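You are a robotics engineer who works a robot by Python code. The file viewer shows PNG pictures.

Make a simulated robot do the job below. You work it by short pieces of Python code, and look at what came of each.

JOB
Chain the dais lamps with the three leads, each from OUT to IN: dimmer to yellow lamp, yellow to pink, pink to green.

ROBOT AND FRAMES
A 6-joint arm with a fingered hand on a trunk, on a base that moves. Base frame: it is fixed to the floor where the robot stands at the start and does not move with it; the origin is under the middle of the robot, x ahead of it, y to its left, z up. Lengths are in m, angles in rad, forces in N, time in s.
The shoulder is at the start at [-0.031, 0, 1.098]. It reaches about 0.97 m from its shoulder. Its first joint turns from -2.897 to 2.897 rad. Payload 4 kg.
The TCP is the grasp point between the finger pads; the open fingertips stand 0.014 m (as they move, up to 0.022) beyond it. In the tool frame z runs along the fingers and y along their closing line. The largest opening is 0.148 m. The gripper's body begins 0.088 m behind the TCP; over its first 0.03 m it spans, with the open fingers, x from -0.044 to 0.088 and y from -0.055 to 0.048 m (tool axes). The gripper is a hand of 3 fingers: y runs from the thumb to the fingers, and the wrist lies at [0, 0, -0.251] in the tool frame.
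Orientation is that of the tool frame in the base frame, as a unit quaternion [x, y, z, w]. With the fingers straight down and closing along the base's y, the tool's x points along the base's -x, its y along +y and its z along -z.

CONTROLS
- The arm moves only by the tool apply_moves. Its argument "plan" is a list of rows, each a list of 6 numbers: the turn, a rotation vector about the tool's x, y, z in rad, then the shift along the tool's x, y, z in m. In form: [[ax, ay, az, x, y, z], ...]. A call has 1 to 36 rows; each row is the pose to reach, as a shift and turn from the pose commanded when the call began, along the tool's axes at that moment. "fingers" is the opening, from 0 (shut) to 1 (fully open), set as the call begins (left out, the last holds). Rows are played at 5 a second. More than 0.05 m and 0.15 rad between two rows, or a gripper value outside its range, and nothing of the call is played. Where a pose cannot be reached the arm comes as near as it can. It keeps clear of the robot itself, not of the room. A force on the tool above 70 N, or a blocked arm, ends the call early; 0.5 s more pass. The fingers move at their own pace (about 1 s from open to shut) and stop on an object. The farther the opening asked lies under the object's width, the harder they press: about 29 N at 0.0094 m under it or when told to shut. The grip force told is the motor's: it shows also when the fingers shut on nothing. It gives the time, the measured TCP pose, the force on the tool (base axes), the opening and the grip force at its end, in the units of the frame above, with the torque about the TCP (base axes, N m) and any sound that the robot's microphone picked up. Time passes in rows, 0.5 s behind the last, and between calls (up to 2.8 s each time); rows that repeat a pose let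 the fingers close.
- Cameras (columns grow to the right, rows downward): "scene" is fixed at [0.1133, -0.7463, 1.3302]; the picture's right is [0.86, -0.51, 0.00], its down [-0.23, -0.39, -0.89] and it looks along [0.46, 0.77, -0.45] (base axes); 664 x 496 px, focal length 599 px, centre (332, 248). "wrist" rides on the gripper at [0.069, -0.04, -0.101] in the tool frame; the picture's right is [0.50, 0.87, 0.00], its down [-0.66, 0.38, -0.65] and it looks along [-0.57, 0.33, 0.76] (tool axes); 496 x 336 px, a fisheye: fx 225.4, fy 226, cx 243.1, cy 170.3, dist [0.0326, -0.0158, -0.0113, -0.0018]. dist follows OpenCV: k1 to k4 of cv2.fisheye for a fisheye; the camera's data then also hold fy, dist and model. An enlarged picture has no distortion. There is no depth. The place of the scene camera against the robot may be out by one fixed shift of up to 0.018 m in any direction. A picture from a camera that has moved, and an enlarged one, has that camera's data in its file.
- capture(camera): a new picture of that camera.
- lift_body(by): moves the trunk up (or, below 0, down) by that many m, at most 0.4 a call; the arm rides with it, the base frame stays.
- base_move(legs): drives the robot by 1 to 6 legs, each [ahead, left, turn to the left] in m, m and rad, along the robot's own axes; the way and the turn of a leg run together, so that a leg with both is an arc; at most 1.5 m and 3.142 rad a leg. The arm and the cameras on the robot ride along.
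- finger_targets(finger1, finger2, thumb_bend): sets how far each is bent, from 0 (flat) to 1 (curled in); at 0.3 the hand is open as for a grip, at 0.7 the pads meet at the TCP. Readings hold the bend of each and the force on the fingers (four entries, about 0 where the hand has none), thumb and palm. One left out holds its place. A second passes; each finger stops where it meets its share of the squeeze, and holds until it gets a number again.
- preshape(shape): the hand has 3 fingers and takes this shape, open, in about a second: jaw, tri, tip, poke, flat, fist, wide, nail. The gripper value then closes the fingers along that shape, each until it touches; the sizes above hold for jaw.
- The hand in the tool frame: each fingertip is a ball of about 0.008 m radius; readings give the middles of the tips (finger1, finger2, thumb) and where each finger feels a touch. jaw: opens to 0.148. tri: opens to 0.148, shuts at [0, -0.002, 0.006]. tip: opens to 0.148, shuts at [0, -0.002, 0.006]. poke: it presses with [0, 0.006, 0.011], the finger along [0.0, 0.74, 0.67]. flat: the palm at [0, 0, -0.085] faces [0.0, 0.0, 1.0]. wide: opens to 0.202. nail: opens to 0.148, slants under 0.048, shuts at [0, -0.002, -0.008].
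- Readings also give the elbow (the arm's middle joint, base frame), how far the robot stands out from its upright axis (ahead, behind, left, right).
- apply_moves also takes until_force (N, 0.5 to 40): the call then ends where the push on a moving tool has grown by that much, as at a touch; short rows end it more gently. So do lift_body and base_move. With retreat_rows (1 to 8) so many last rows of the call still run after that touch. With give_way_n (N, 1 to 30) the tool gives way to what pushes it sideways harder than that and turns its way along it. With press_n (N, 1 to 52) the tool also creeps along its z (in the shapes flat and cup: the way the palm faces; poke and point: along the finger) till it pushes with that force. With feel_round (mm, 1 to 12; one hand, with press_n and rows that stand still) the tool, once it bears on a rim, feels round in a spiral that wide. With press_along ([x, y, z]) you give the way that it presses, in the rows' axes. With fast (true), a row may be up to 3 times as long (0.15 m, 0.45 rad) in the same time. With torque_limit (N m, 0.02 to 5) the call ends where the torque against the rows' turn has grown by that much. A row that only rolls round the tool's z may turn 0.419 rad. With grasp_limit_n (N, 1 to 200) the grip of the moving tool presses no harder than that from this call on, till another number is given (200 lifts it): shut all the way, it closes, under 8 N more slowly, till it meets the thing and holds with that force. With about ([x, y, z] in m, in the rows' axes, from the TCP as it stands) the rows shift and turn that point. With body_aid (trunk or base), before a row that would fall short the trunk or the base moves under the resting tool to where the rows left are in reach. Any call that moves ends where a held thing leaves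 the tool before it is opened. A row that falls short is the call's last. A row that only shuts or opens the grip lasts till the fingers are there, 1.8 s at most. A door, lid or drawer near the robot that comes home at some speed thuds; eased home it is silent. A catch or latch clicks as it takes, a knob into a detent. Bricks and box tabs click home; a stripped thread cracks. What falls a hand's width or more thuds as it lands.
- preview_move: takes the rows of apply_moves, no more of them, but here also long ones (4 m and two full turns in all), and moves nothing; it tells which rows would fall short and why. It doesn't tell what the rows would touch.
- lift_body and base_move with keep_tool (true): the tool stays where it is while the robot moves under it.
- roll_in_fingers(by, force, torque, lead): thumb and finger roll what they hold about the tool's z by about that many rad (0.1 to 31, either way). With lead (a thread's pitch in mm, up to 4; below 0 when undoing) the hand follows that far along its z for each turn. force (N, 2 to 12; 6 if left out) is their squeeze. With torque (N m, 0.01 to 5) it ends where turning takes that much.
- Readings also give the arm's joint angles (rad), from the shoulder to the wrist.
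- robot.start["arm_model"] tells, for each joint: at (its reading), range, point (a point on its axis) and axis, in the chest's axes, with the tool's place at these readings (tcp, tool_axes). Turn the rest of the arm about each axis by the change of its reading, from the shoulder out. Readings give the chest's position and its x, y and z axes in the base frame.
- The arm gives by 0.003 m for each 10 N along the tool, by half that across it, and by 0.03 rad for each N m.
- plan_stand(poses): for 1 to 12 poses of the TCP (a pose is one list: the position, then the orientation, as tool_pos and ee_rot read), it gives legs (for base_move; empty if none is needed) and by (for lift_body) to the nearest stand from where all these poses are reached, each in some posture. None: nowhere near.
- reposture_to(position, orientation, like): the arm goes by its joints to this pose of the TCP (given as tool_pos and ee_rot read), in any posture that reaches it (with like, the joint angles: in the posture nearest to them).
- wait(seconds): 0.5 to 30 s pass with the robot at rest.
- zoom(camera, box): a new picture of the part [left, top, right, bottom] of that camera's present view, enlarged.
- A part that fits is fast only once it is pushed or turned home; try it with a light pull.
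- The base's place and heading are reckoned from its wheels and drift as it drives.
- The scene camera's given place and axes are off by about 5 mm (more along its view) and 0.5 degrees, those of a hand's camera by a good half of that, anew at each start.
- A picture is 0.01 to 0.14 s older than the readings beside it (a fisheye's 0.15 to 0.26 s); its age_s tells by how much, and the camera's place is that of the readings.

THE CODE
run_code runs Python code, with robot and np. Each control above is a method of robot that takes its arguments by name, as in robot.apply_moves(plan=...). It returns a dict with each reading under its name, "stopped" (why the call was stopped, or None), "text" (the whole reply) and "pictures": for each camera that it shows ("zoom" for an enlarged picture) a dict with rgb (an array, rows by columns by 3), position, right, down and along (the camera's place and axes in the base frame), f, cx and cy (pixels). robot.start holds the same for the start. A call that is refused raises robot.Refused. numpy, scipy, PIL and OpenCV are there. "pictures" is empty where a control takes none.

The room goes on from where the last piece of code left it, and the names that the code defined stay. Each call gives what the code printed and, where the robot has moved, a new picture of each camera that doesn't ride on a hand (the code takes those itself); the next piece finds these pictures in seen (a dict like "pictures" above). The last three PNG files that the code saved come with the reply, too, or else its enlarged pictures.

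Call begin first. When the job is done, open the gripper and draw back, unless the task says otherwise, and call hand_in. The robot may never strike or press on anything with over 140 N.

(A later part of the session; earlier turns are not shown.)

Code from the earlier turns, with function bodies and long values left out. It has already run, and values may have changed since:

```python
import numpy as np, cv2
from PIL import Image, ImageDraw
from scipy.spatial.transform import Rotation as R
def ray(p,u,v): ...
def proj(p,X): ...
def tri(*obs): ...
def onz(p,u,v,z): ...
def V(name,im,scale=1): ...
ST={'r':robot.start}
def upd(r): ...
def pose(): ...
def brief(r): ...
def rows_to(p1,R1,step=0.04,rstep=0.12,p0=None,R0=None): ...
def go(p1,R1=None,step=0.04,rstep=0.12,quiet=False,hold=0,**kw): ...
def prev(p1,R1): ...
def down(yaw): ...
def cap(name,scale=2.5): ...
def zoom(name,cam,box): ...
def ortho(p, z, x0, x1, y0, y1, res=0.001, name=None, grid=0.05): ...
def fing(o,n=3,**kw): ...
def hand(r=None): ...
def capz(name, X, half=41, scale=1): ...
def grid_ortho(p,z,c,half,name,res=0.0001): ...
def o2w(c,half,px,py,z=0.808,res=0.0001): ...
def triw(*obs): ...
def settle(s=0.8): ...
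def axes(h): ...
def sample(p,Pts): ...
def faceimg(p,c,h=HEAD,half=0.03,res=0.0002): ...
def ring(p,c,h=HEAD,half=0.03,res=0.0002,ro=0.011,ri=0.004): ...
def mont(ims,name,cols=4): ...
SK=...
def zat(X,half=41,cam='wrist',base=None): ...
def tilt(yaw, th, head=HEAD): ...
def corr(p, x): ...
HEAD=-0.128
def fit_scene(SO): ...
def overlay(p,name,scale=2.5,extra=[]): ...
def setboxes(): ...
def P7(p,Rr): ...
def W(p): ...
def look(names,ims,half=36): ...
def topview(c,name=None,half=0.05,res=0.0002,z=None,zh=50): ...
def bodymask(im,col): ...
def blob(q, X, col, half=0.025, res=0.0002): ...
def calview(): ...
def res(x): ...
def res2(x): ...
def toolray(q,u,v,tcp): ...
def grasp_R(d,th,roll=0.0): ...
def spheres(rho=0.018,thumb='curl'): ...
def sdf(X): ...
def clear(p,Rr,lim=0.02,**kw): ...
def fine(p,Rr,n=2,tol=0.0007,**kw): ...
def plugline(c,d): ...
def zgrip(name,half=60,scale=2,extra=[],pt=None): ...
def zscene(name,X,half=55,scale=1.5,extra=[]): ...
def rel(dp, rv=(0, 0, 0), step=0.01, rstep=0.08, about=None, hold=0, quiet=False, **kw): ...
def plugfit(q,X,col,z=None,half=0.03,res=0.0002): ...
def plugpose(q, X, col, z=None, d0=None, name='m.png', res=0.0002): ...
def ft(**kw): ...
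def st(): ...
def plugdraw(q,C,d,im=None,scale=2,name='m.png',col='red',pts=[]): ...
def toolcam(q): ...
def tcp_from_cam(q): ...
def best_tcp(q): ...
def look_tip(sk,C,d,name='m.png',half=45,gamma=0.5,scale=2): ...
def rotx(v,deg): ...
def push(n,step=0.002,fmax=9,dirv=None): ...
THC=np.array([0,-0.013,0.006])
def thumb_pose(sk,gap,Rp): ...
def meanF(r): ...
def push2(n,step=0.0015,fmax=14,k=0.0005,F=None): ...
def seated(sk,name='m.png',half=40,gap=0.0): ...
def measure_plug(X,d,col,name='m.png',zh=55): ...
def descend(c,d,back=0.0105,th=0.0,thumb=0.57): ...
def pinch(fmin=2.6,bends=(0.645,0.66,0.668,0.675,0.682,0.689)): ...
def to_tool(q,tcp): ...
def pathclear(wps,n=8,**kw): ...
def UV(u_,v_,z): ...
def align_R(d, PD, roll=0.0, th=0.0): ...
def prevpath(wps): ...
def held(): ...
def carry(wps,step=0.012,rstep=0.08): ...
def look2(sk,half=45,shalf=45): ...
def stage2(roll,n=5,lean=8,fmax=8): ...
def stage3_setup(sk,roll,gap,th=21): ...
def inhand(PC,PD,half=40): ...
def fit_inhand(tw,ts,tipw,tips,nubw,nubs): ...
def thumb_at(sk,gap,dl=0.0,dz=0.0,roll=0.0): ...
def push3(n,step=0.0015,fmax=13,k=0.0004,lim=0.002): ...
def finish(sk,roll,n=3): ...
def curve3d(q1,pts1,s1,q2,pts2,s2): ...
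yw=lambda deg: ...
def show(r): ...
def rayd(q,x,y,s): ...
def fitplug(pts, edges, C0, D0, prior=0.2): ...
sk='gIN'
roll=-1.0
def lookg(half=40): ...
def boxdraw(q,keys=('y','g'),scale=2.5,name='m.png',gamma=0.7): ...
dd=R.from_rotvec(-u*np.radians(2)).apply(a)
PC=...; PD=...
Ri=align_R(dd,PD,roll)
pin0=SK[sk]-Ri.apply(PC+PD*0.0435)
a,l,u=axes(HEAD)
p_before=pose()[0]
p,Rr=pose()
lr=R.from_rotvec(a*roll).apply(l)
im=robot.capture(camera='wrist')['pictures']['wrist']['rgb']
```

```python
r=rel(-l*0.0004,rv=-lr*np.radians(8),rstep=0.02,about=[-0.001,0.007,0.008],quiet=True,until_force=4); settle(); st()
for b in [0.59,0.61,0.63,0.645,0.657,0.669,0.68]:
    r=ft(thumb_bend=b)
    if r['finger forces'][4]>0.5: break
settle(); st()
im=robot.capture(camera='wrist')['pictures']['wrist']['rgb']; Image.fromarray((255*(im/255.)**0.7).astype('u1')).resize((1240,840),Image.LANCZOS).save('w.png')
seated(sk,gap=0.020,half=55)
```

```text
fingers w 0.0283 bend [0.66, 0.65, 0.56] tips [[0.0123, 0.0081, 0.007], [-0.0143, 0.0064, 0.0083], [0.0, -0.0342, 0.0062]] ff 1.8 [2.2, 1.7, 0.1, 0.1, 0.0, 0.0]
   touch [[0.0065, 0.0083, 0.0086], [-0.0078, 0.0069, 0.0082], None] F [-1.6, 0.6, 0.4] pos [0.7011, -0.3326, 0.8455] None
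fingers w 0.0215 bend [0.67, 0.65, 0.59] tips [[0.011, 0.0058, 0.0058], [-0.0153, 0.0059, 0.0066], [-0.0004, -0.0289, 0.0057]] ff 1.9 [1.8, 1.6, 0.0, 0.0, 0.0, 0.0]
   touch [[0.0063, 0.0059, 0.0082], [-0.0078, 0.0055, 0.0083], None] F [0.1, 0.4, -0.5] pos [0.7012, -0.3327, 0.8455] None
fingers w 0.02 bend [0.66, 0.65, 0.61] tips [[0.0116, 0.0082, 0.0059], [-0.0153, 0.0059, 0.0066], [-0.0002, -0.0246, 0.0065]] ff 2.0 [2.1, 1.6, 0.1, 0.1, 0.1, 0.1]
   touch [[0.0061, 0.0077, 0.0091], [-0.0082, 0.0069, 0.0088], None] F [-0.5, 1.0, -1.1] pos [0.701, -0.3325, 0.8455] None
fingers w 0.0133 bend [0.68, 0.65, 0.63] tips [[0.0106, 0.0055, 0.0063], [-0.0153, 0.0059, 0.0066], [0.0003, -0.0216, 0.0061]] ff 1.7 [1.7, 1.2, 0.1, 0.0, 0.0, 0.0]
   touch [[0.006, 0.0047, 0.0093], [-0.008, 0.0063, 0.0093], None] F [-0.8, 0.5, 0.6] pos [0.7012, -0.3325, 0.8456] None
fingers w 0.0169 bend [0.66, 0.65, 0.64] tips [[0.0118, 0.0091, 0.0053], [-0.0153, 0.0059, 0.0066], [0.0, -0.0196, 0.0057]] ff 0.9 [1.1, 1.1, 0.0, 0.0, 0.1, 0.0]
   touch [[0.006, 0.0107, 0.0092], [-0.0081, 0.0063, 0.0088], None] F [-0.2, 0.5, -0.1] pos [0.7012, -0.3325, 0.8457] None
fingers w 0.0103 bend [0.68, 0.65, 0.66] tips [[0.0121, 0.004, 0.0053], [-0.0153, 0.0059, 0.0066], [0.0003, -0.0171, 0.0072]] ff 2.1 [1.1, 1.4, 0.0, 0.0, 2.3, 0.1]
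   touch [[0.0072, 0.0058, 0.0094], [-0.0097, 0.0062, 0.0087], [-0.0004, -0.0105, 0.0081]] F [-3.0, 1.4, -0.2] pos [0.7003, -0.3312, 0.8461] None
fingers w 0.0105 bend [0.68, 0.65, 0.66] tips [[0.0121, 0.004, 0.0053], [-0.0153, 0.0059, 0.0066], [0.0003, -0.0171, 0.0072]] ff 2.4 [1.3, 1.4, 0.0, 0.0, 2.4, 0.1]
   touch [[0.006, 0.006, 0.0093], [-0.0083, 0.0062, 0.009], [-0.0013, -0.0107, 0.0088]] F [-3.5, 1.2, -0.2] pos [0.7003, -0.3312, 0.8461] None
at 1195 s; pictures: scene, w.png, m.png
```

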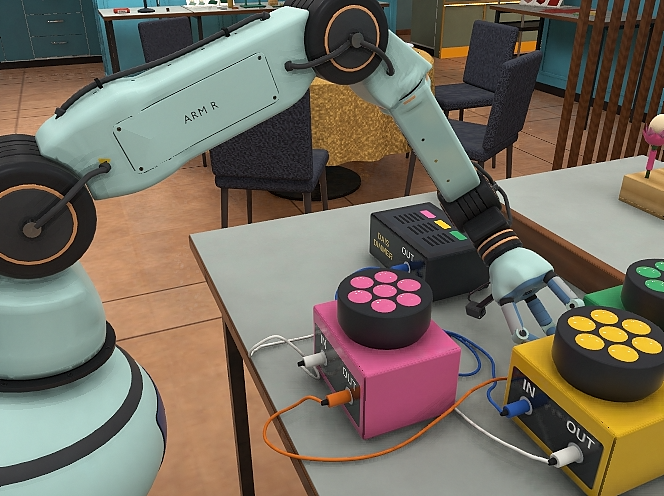

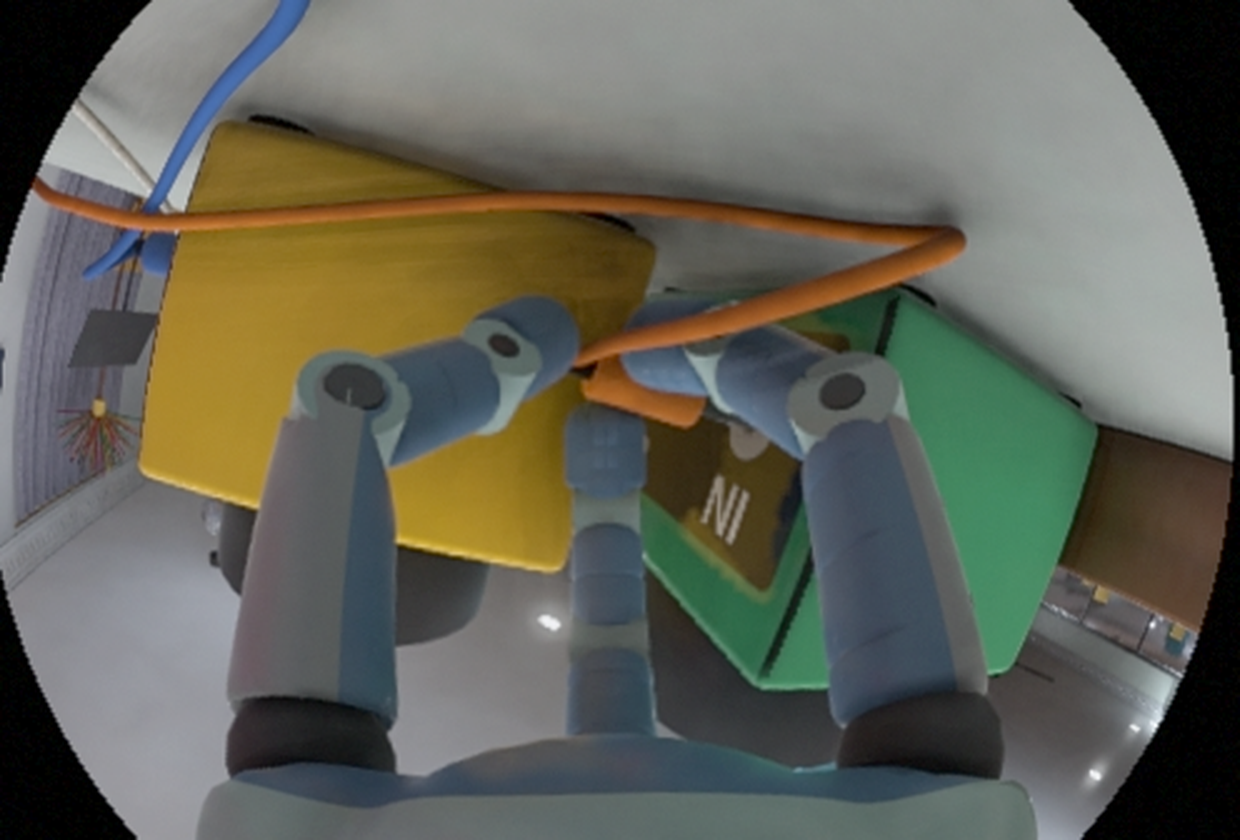

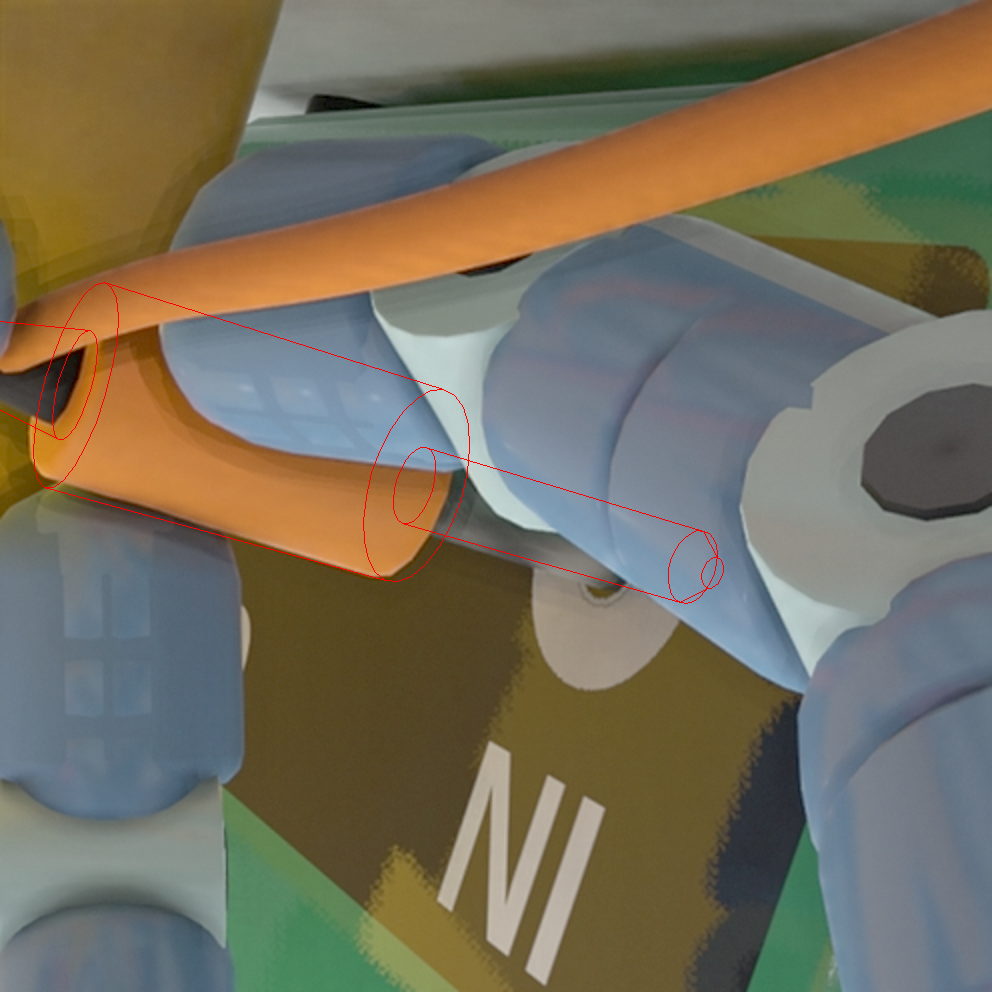

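```python
r=push2(6,fmax=8)
settle(); st()
p,Rr=pose(); th=p+Rr.apply(ST['r']['fingertips'][2]); gap=(SK[sk]-th)@a-0.0425; print('gap by thumb',gap)
seated(sk,gap=gap,half=55)
```

```text
step 1.5 tcp u 0.7380 z 0.8458 thumb u 0.7202 z 0.8397 F [-2.7  0.2 -0.2] ff [1.1, 1.3, 2.8] touch [[0.0054, 0.0102, 0.0085], [-0.0075, 0.0064, 0.0088], [-0.0012, -0.0113, 0.0083]] [] None
step 1.5 tcp u 0.7383 z 0.8454 thumb u 0.7216 z 0.8388 F [-5.7  0.6  0.6] ff [1.5, 1.5, 4.0] touch [[0.004, 0.0046, 0.0081], [-0.0095, 0.0053, 0.0093], [-0.0014, -0.012, 0.0084]] [] None
step 1.5 tcp u 0.7409 z 0.8449 thumb u 0.7224 z 0.8383 F [-4.   0.1  0.6] ff [0.0, 1.6, 3.9] touch [None, [-0.0088, 0.0043, 0.0099], [-0.0011, -0.0125, 0.0084]] [] None
step 1.5 tcp u 0.7422 z 0.8465 thumb u 0.7258 z 0.8397 F [-4.3  0.6  0.6] ff [0.2, 1.4, 4.8] touch [None, [-0.0078, 0.0043, 0.0091], [-0.0007, -0.0136, 0.0091]] [] None
step 1.5 tcp u 0.7442 z 0.8460 thumb u 0.7278 z 0.8392 F [-4.3 -0.   0.7] ff [0.3, 1.3, 4.2] touch [None, [-0.0076, 0.0039, 0.0089], [-0.0014, -0.013, 0.0095]] [] None
step 1.5 tcp u 0.7464 z 0.8465 thumb u 0.7292 z 0.8409 F [-4.7  0.4  0.2] ff [0.2, 1.1, 4.3] touch [None, [-0.0075, 0.0037, 0.009], [-0.0009, -0.0122, 0.0093]] [] None
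fingers w 0.013 bend [0.67, 0.66, 0.65] tips [[0.0122, 0.0074, 0.0055], [-0.0146, 0.005, 0.0057], [0.0001, -0.018, 0.0056]] ff 3.0 [0.2, 1.2, 0.0, 0.1, 4.3, 0.0]
   touch [None, [-0.0084, 0.0047, 0.0088], [-0.0011, -0.0129, 0.0097]] F [-4.9, 0.2, -0.8] pos [0.7098, -0.3325, 0.8465] None
gap by thumb 0.010643791345669742
at 1204 s; pictures: scene, m.png
```

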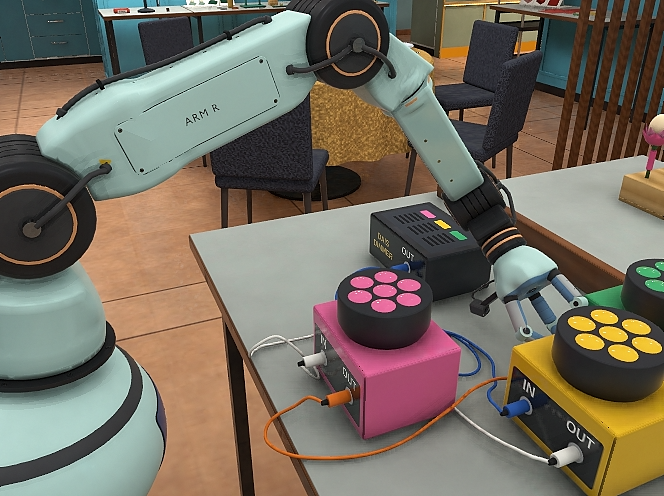

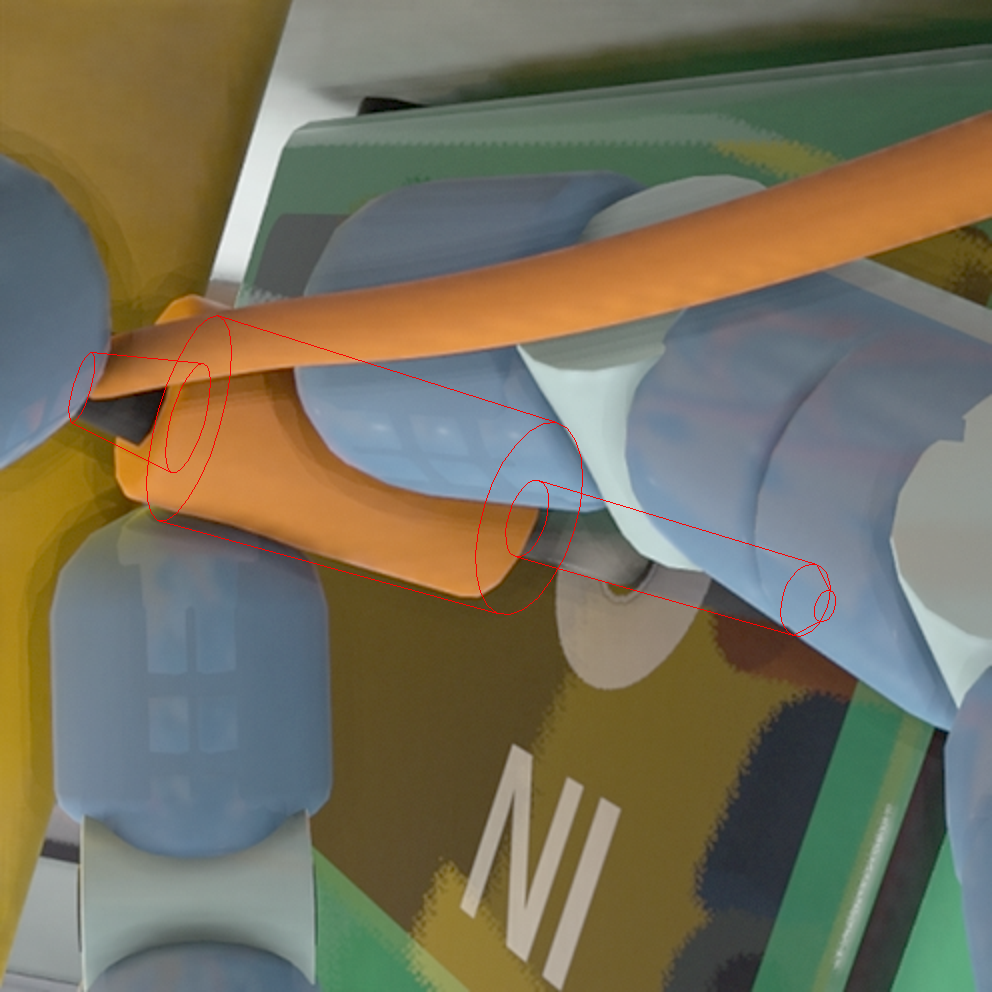

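```python
r=push2(2,fmax=8)
settle(); st()
p,Rr=pose(); th=p+Rr.apply(ST['r']['fingertips'][2]); gap=(SK[sk]-th)@a-0.0425; print('gap by thumb',gap, clear(p,Rr))
seated(sk,gap=0.011,half=55)
```

```text
step 1.5 tcp u 0.7450 z 0.8477 thumb u 0.7277 z 0.8405 F [-6.6  0.9  0.3] ff [0.3, 0.9, 5.5] touch [None, [-0.0085, 0.0043, 0.0084], [-0.0013, -0.0131, 0.0084]] [] None
step 1.5 tcp u 0.7480 z 0.8469 thumb u 0.7304 z 0.8394 F [-6.6  0.1  0.1] ff [0.0, 0.8, 5.5] touch [None, [-0.0079, 0.004, 0.0096], [-0.0013, -0.0135, 0.009]] [] None
fingers w 0.0137 bend [0.67, 0.66, 0.65] tips [[0.0122, 0.0074, 0.0055], [-0.0151, 0.0049, 0.0064], [0.0011, -0.0186, 0.0074]] ff 2.8 [0.1, 0.8, 0.0, 0.1, 5.4, 0.0]
   touch [None, [-0.0079, 0.0043, 0.0096], [-0.001, -0.014, 0.0089]] F [-6.8, 0.6, 0.4] pos [0.7116, -0.3305, 0.8469] None
gap by thumb 0.009440506683397756 {'f1-g': 0.0078, 'f2-y': 0.0081, 'f2-g': 0.0098, 'th-g': 0.0128, 'cam-table': 0.0162}
at 1207 s; pictures: scene, m.png
```

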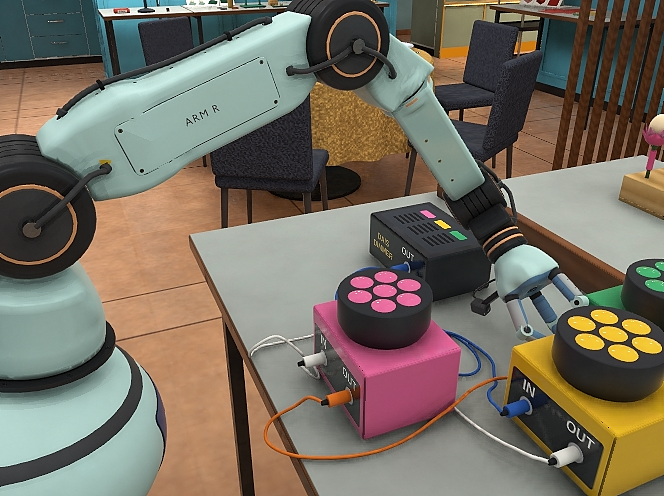

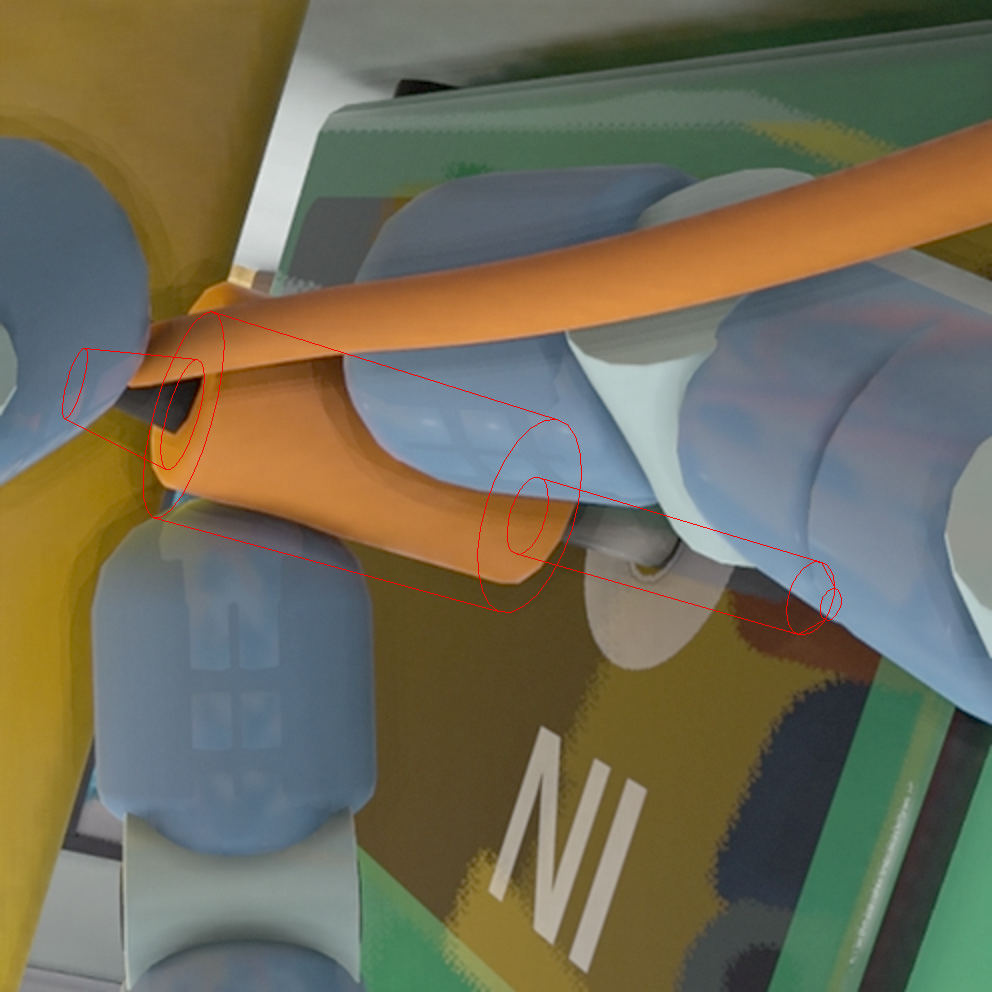

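```python
p,Rr=pose()
print(clear(p-a*0.002,Rr,rho=0.023),clear(p-a*0.002,Rr,rho=0.020))
rel(-a*0.002,hold=1,quiet=True)
ft(finger1=0.62,finger2=0.635,thumb_bend=0.60); st()
Rp=grasp_R(a,np.radians(21),roll); up=R.from_rotvec(a*roll).apply(u)
pp=SK[sk]-a*(0.0425+0.012+0.005)-Rp.apply(THC)
print('clear',clear(pp,Rp,rho=0.021,thumb=0.013),clear(pp+a*0.018,Rp,rho=0.021,thumb=0.013), 'move',pp-pose()[0], (pose()[1].inv()*Rp).as_rotvec())
r=go(pp,Rp,step=0.003,rstep=0.03,hold=1,grasp_limit_n=200,until_force=3)
settle(); st()
im=robot.capture(camera='wrist')['pictures']['wrist']['rgb']; Image.fromarray((255*(im/255.)**0.7).astype('u1')).resize((1240,840),Image.LANCZOS).save('w.png')
seated(sk,gap=0.012,half=55)
```

```text
{'f2-y': 0.0062, 'f1-g': 0.0077, 'f2-g': 0.0111, 'th-g': 0.0148, 'cam-table': 0.0162, 'f1-table': 0.0192} {'f2-y': 0.0066, 'f1-g': 0.009, 'f2-g': 0.0115, 'th-g': 0.0148, 'cam-table': 0.0162}
fingers w 0.0264 bend [0.63, 0.63, 0.6] tips [[0.0179, 0.0098, 0.0055], [-0.0183, 0.0085, 0.0058], [0.0, -0.0277, 0.0063]] ff 0.0 [0.1, 0.0, 0.0, 0.0, 0.0, 0.0]
   touch None F [0.0, 1.2, -0.2] pos [0.7121, -0.3309, 0.8467] None
fingers w 0.0264 bend [0.63, 0.63, 0.6] tips [[0.0179, 0.0098, 0.0055], [-0.0183, 0.0085, 0.0058], [0.0, -0.0277, 0.0063]] ff 0.0 [0.1, 0.0, 0.0, 0.0, 0.0, 0.0]
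   touch None F [0.0, 1.2, -0.2] pos [0.7121, -0.3309, 0.8467] None
clear {'f2-y': 0.0037, 'th-y': 0.0064, 'cam-table': 0.0114} {'th-y': 0.0064, 'cam-table': 0.0114, 'f2-g': 0.0115, 'f1-g': 0.0116, 'f2-y': 0.0118} move [-0.016  -0.001   0.0021] [-0.2676  0.0152 -0.1061]
t 1211.3 pos [0.6957, -0.3307, 0.8503] q [0.59, 0.635, -0.249, 0.432] F [0.0, -0.7, 0.7] T [0.01, 0.01, -0.03] w 0.0273 ff 0.0 stop None
fingers w 0.0273 bend [0.62, 0.63, 0.61] tips [[0.0201, 0.0118, 0.0059], [-0.0177, 0.0108, 0.0065], [-0.0001, -0.0253, 0.0059]] ff 0.0 [0.0, 0.1, 0.0, 0.0, 0.0, 0.1]
   touch None F [0.1, 0.0, -0.1] pos [0.6955, -0.3307, 0.8503] None
at 1212 s; pictures: scene, w.png, m.png
```

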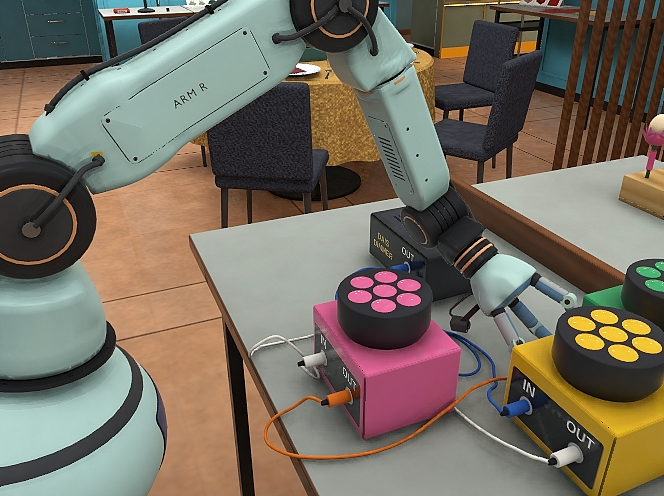

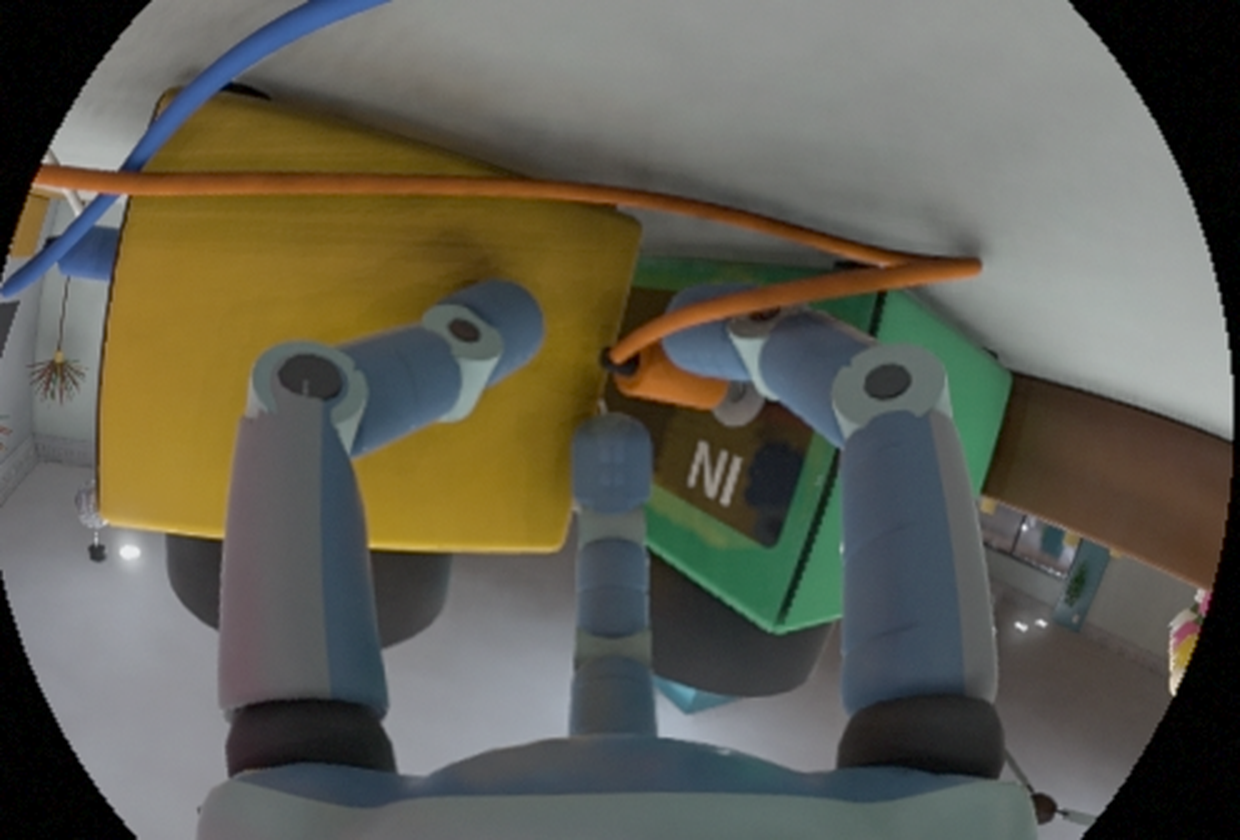

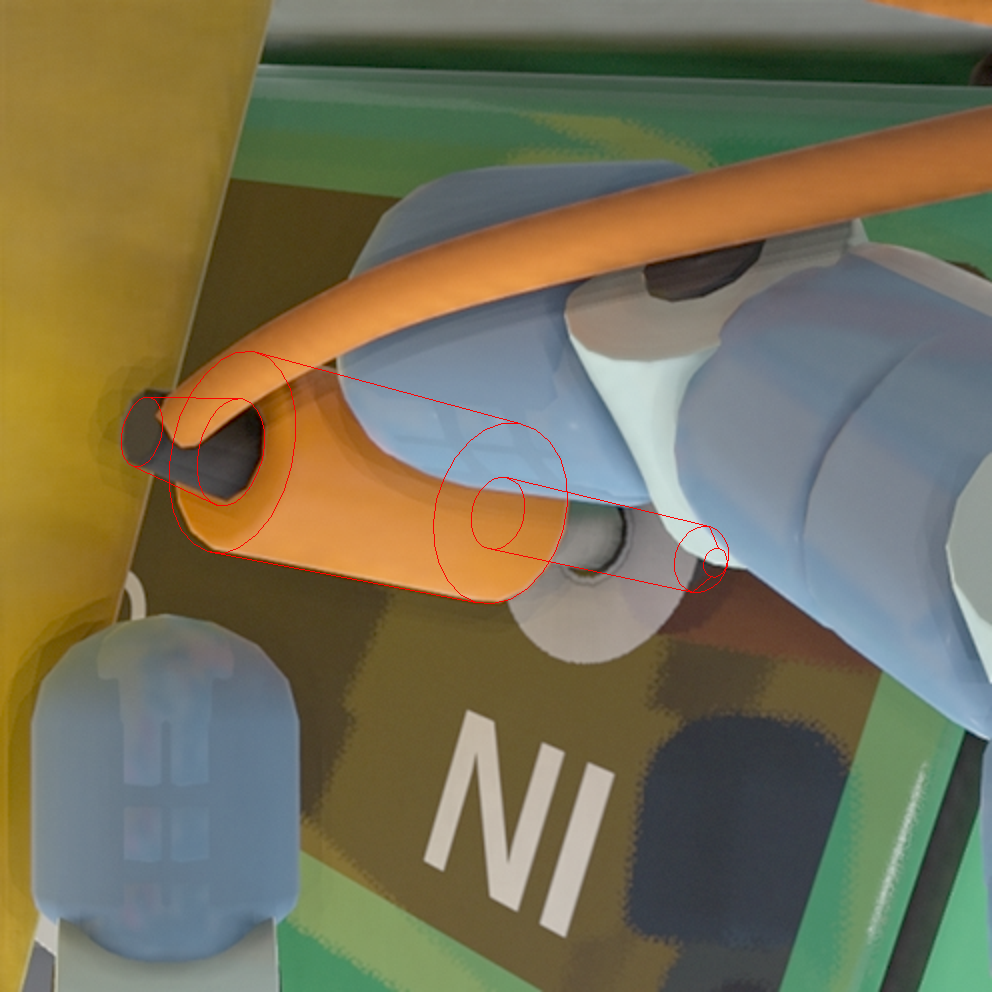

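```python
ft(thumb_bend=0.675); settle(); st()
thumb_at(sk,0.0145,dl=0,dz=-0.0025,roll=roll)
print(clear(*pose(),rho=0.021,thumb=0.013))
seated(sk,gap=0.012,half=60)
```

```text
fingers w 0.0164 bend [0.62, 0.63, 0.68] tips [[0.0201, 0.0118, 0.0059], [-0.0177, 0.0108, 0.0065], [0.0005, -0.0124, 0.0063]] ff 0.1 [0.1, 0.0, 0.0, 0.0, 0.1, 0.0]
   touch None F [-0.4, 0.6, -0.2] pos [0.6955, -0.3307, 0.8503] None
fingers w 0.0164 bend [0.62, 0.63, 0.68] tips [[0.0201, 0.0118, 0.0059], [-0.0177, 0.0108, 0.0065], [0.0005, -0.0124, 0.0063]] ff 0.0 [0.0, 0.0, 0.1, 0.1, 0.0, 0.0]
   touch None F [0.3, 0.4, 0.0] pos [0.6955, -0.3307, 0.8503] None
thumb move [ 3.  -2.5 -2.9]
fingers w 0.0164 bend [0.62, 0.63, 0.68] tips [[0.0201, 0.0118, 0.0059], [-0.0177, 0.0115, 0.0073], [0.0005, -0.0124, 0.0063]] ff 0.7 [0.1, 1.7, 0.1, 0.0, 0.0, 0.0]
   touch [None, [-0.0189, 0.0069, 0.0158], None] F [-0.2, 2.4, 0.2] pos [0.6977, -0.3342, 0.8481] None
{'f2-y': 0.0016, 'th-y': 0.0043, 'cam-table': 0.0108}
at 1216 s; pictures: scene, m.png
```

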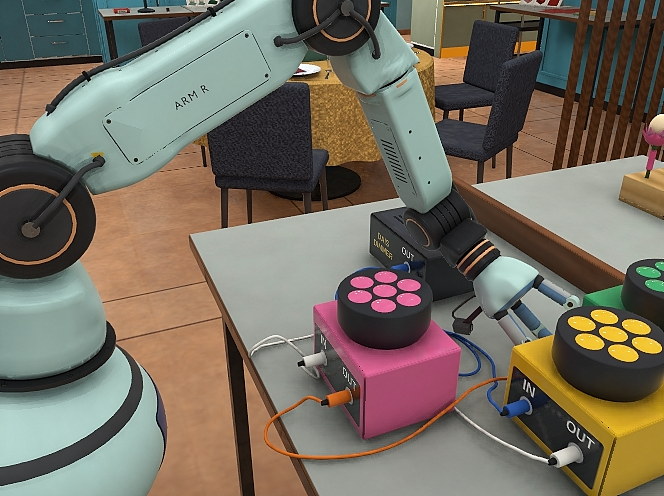

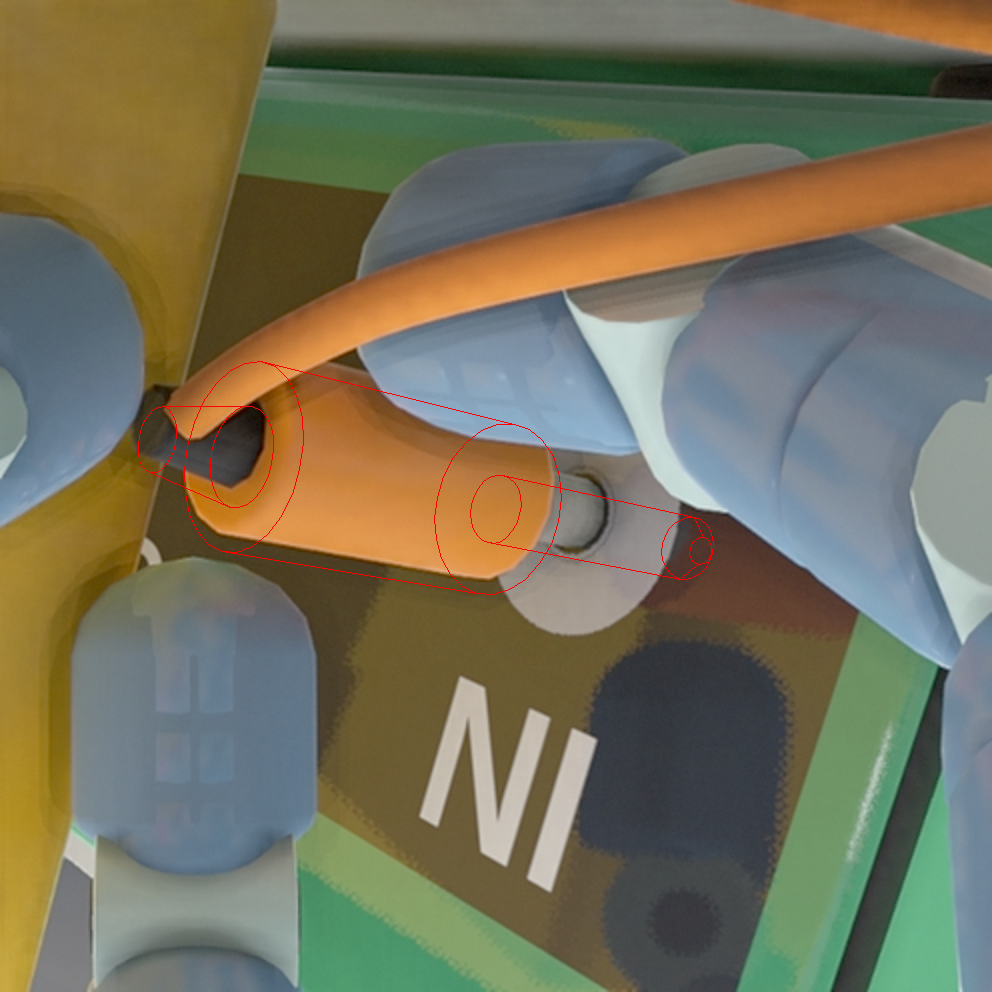

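```python
ft(finger2=0.647); rel(l*0.0006,hold=1,quiet=True); r=settle(); st(); print(meanF(r))
r=push3(6,step=0.0012,fmax=12,k=0.0003,lim=0.0015)
settle(); seated(sk,gap=0.012,half=60)
```

```text
fingers w 0.0165 bend [0.62, 0.65, 0.68] tips [[0.0201, 0.0118, 0.0059], [-0.0154, 0.0083, 0.0056], [0.0005, -0.0124, 0.0063]] ff 0.1 [0.1, 0.1, 0.0, 0.0, 0.0, 0.1]
   touch None F [0.1, -0.8, 0.9] pos [0.6978, -0.335, 0.8478] None
fingers w 0.0165 bend [0.62, 0.64, 0.68] tips [[0.0201, 0.0118, 0.0059], [-0.0175, 0.0096, 0.0061], [0.0005, -0.0124, 0.0063]] ff 0.0 [0.1, 0.0, 0.1, 0.0, 0.0, 0.1]
   touch None F [0.1, 0.1, -0.5] pos [0.6979, -0.3349, 0.8479] None
[-0.4958  0.2487 -0.21  ]
step 1.2 cum [ 0.  -0.1] thumb u 0.7277 z 0.8408 F [-0.5  0.1  0. ] ff [0.0, 0.0, 0.0] tip [0.0005, -0.0124, 0.0063] touch None [] None
step 1.2 cum [ 0. -0.] thumb u 0.7282 z 0.8404 F [-0.8 -0.2 -0. ] ff [0.0, 0.0, 1.2] tip [0.0005, -0.0124, 0.0063] touch [None, None, [-0.0002, -0.0077, 0.0074]] [] None
step 1.2 cum [-0.  -0.1] thumb u 0.7294 z 0.8419 F [-3.6  1.   0.9] ff [0.1, 0.1, 2.4] tip [0.0, -0.0121, 0.0078] touch [None, None, [0.0004, -0.0062, 0.0082]] [] None
step 1.2 cum [0.3 0.2] thumb u 0.7270 z 0.8418 F [-4.3  0.6  1. ] ff [0.0, 0.0, 4.0] tip [0.0, -0.0137, 0.0039] touch [None, None, [0.0005, -0.0067, 0.0069]] [] None
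step 1.2 cum [0.4 0.5] thumb u 0.7290 z 0.8433 F [-3.7  0.1  0.2] ff [0.1, 0.0, 4.8] tip [0.0, -0.0137, 0.0039] touch [None, None, [-0.0001, -0.0071, 0.0052]] [] None
step 1.2 cum [0.5 0.6] thumb u 0.7299 z 0.8420 F [-7.9  1.3  1. ] ff [0.0, 0.1, 6.1] tip [0.0002, -0.0134, 0.0062] touch [None, None, [0.0008, -0.0076, 0.0077]] [] None
at 1228 s; pictures: scene, m.png
```

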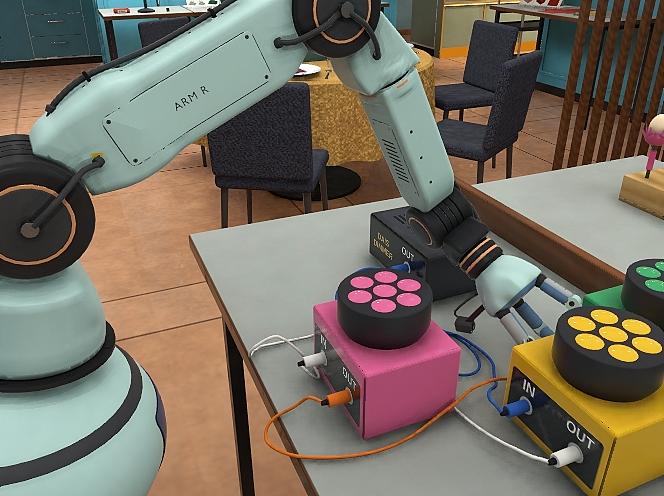

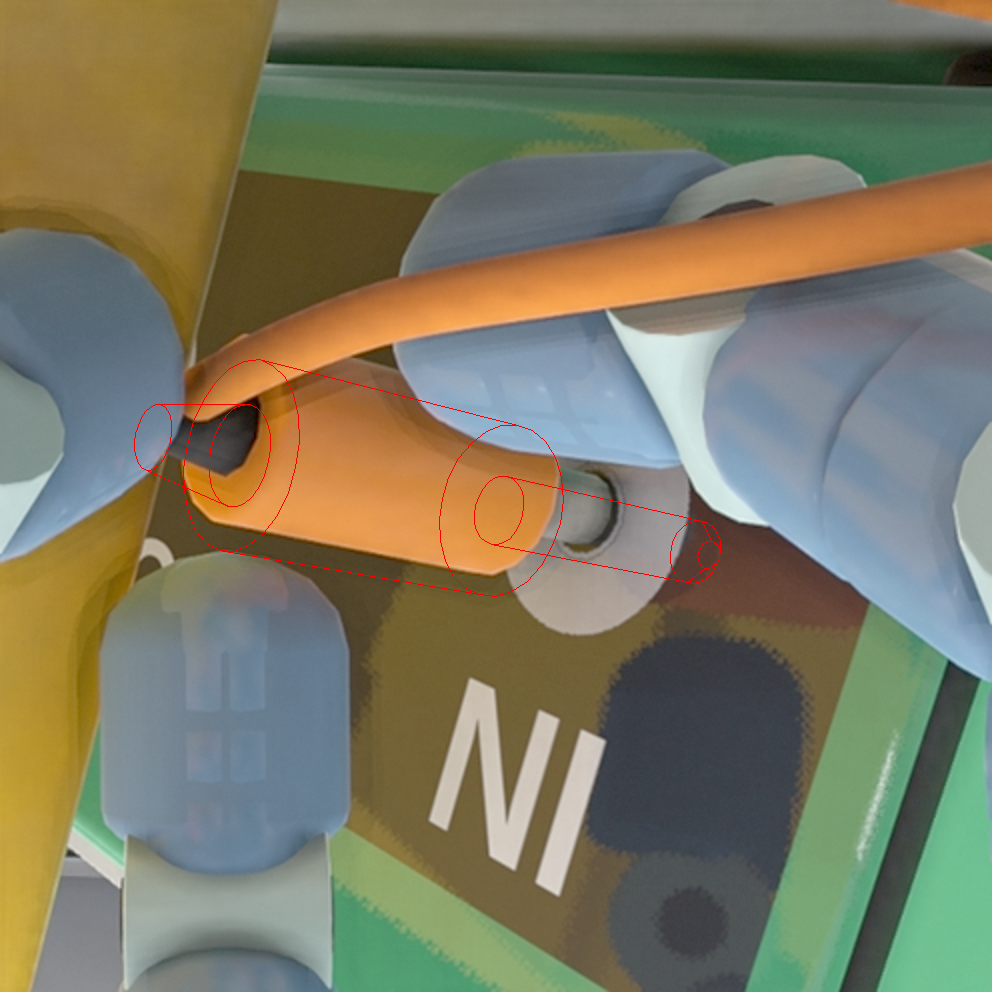

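```python
r=push3(8,step=0.001,fmax=13,k=0.0005,lim=0.0025)
settle(); 
p,Rr=pose(); th=p+Rr.apply(ST['r']['fingertips'][2]); gap=(SK[sk]-th)@a-0.0425; print('gap by thumb',gap)
seated(sk,gap=gap,half=60)
```

```text
step 1.0 cum [0.6 0.5] thumb u 0.7297 z 0.8440 F [-9.   2.1  0.8] ff [0.0, 0.1, 6.6] tip [-0.0006, -0.0133, 0.0059] touch [None, None, [-0.0001, -0.009, 0.008]] [] None
step 1.0 cum [1.6 0.9] thumb u 0.7298 z 0.8423 F [-9.8  1.4  0.7] ff [0.0, 0.0, 6.9] tip [-0.0001, -0.0148, 0.006] touch [None, None, [-0.0002, -0.0098, 0.0074]] [] None
step 1.0 cum [2.3 1.2] thumb u 0.7290 z 0.8427 F [-9.7  0.4  0.4] ff [0.0, 0.0, 6.8] tip [-0.0003, -0.0159, 0.0057] touch [None, None, [0.0001, -0.0099, 0.0078]] [] None
step 1.0 cum [2.5 1.4] thumb u 0.7298 z 0.8425 F [-10.8   0.6   0.4] ff [0.1, 0.1, 7.9] tip [-0.0001, -0.0161, 0.0069] touch [None, None, [0.0001, -0.0116, 0.0098]] [] None
step 1.0 cum [2.5 1.6] thumb u 0.7307 z 0.8422 F [-11.1   0.6   0.2] ff [0.0, 0.1, 8.3] tip [0.0, -0.0164, 0.0068] touch [None, None, [-0.0004, -0.0118, 0.009]] [] None
step 1.0 cum [2.5 1.7] thumb u 0.7313 z 0.8427 F [-12.6   1.3   0.3] ff [0.1, 0.0, 9.3] tip [0.0008, -0.0173, 0.0073] touch [None, None, [-0.0001, -0.0117, 0.0093]] [] None
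step 1.0 cum [2.5 1.8] thumb u 0.7314 z 0.8427 F [-12.4   1.1   0.2] ff [0.0, 0.1, 9.1] tip [0.0008, -0.0173, 0.0073] touch [None, None, [-0.0002, -0.0122, 0.0094]] [] None
step 1.0 cum [2.5 1.9] thumb u 0.7317 z 0.8416 F [-13.8   1.2   1.2] ff [0.0, 0.0, 10.0] tip [0.0008, -0.0173, 0.0073] touch [None, None, [-0.0006, -0.0127, 0.009]] [] None
gap by thumb 0.008092729617875459
at 1238 s; pictures: scene, m.png
```

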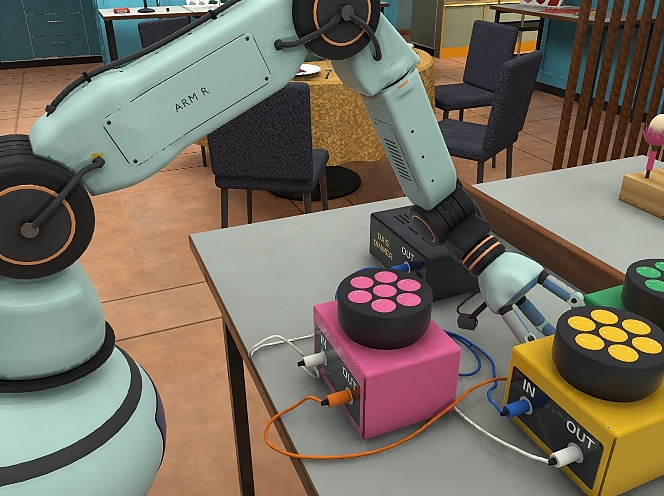

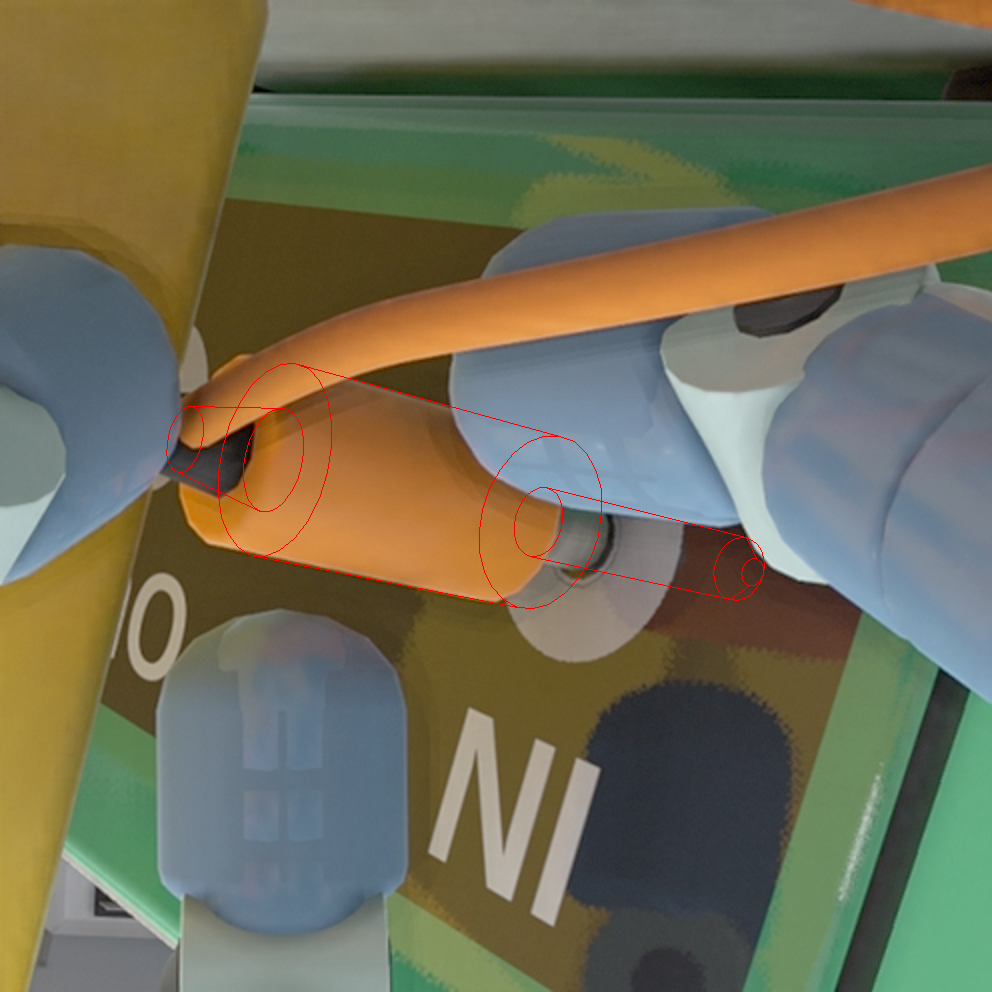

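```python
r=push3(7,step=0.001,fmax=13.5,k=0.0005,lim=0.002)
settle(); 
p,Rr=pose(); th=p+Rr.apply(ST['r']['fingertips'][2]); gap=(SK[sk]-th)@a-0.0425; print('gap by thumb',gap, clear(p,Rr,rho=0.021,thumb=0.017))
seated(sk,gap=gap,half=60)
```

```text
step 1.0 cum [0.7 0.6] thumb u 0.7353 z 0.8442 F [-9.7  0.5  0. ] ff [0.0, 0.0, 6.6] tip [-0.0008, -0.0173, 0.0066] touch [None, None, [-0.0003, -0.0122, 0.009]] [] None
step 1.0 cum [1.  0.6] thumb u 0.7354 z 0.8444 F [-8.8  0.2  0. ] ff [0.0, 0.0, 6.6] tip [-0.0008, -0.0173, 0.0066] touch [None, None, [0.0, -0.0122, 0.0091]] [] None
step 1.0 cum [1.  0.6] thumb u 0.7362 z 0.8453 F [-10.    1.1  -0.2] ff [0.1, 0.0, 7.2] tip [-0.0008, -0.0173, 0.0066] touch [None, None, [0.0004, -0.0119, 0.0093]] [] None
step 1.0 cum [1.6 0.5] thumb u 0.7367 z 0.8433 F [-9.1 -0.2 -0.1] ff [0.1, 0.0, 6.5] tip [-0.0008, -0.0173, 0.0066] touch [None, None, [0.0004, -0.0127, 0.0083]] [] None
step 1.0 cum [1.5 0.4] thumb u 0.7372 z 0.8438 F [-9.   0.2  0.1] ff [0.1, 0.0, 6.5] tip [-0.0008, -0.0173, 0.0066] touch [None, None, [0.0001, -0.0121, 0.0088]] [] None
step 1.0 cum [1.6 0.5] thumb u 0.7399 z 0.8449 F [-8.6  0.   0. ] ff [0.0, 0.1, 6.5] tip [-0.0008, -0.0173, 0.0066] touch [None, None, [0.0, -0.0123, 0.009]] ['heard: snap'] None
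gap by thumb -6.870578513541031e-05 {'th-y': 0.0069, 'f2-g': 0.0085, 'f1-g': 0.0086, 'cam-table': 0.014, 'f2-y': 0.015}
at 1246 s; pictures: scene, m.png
```

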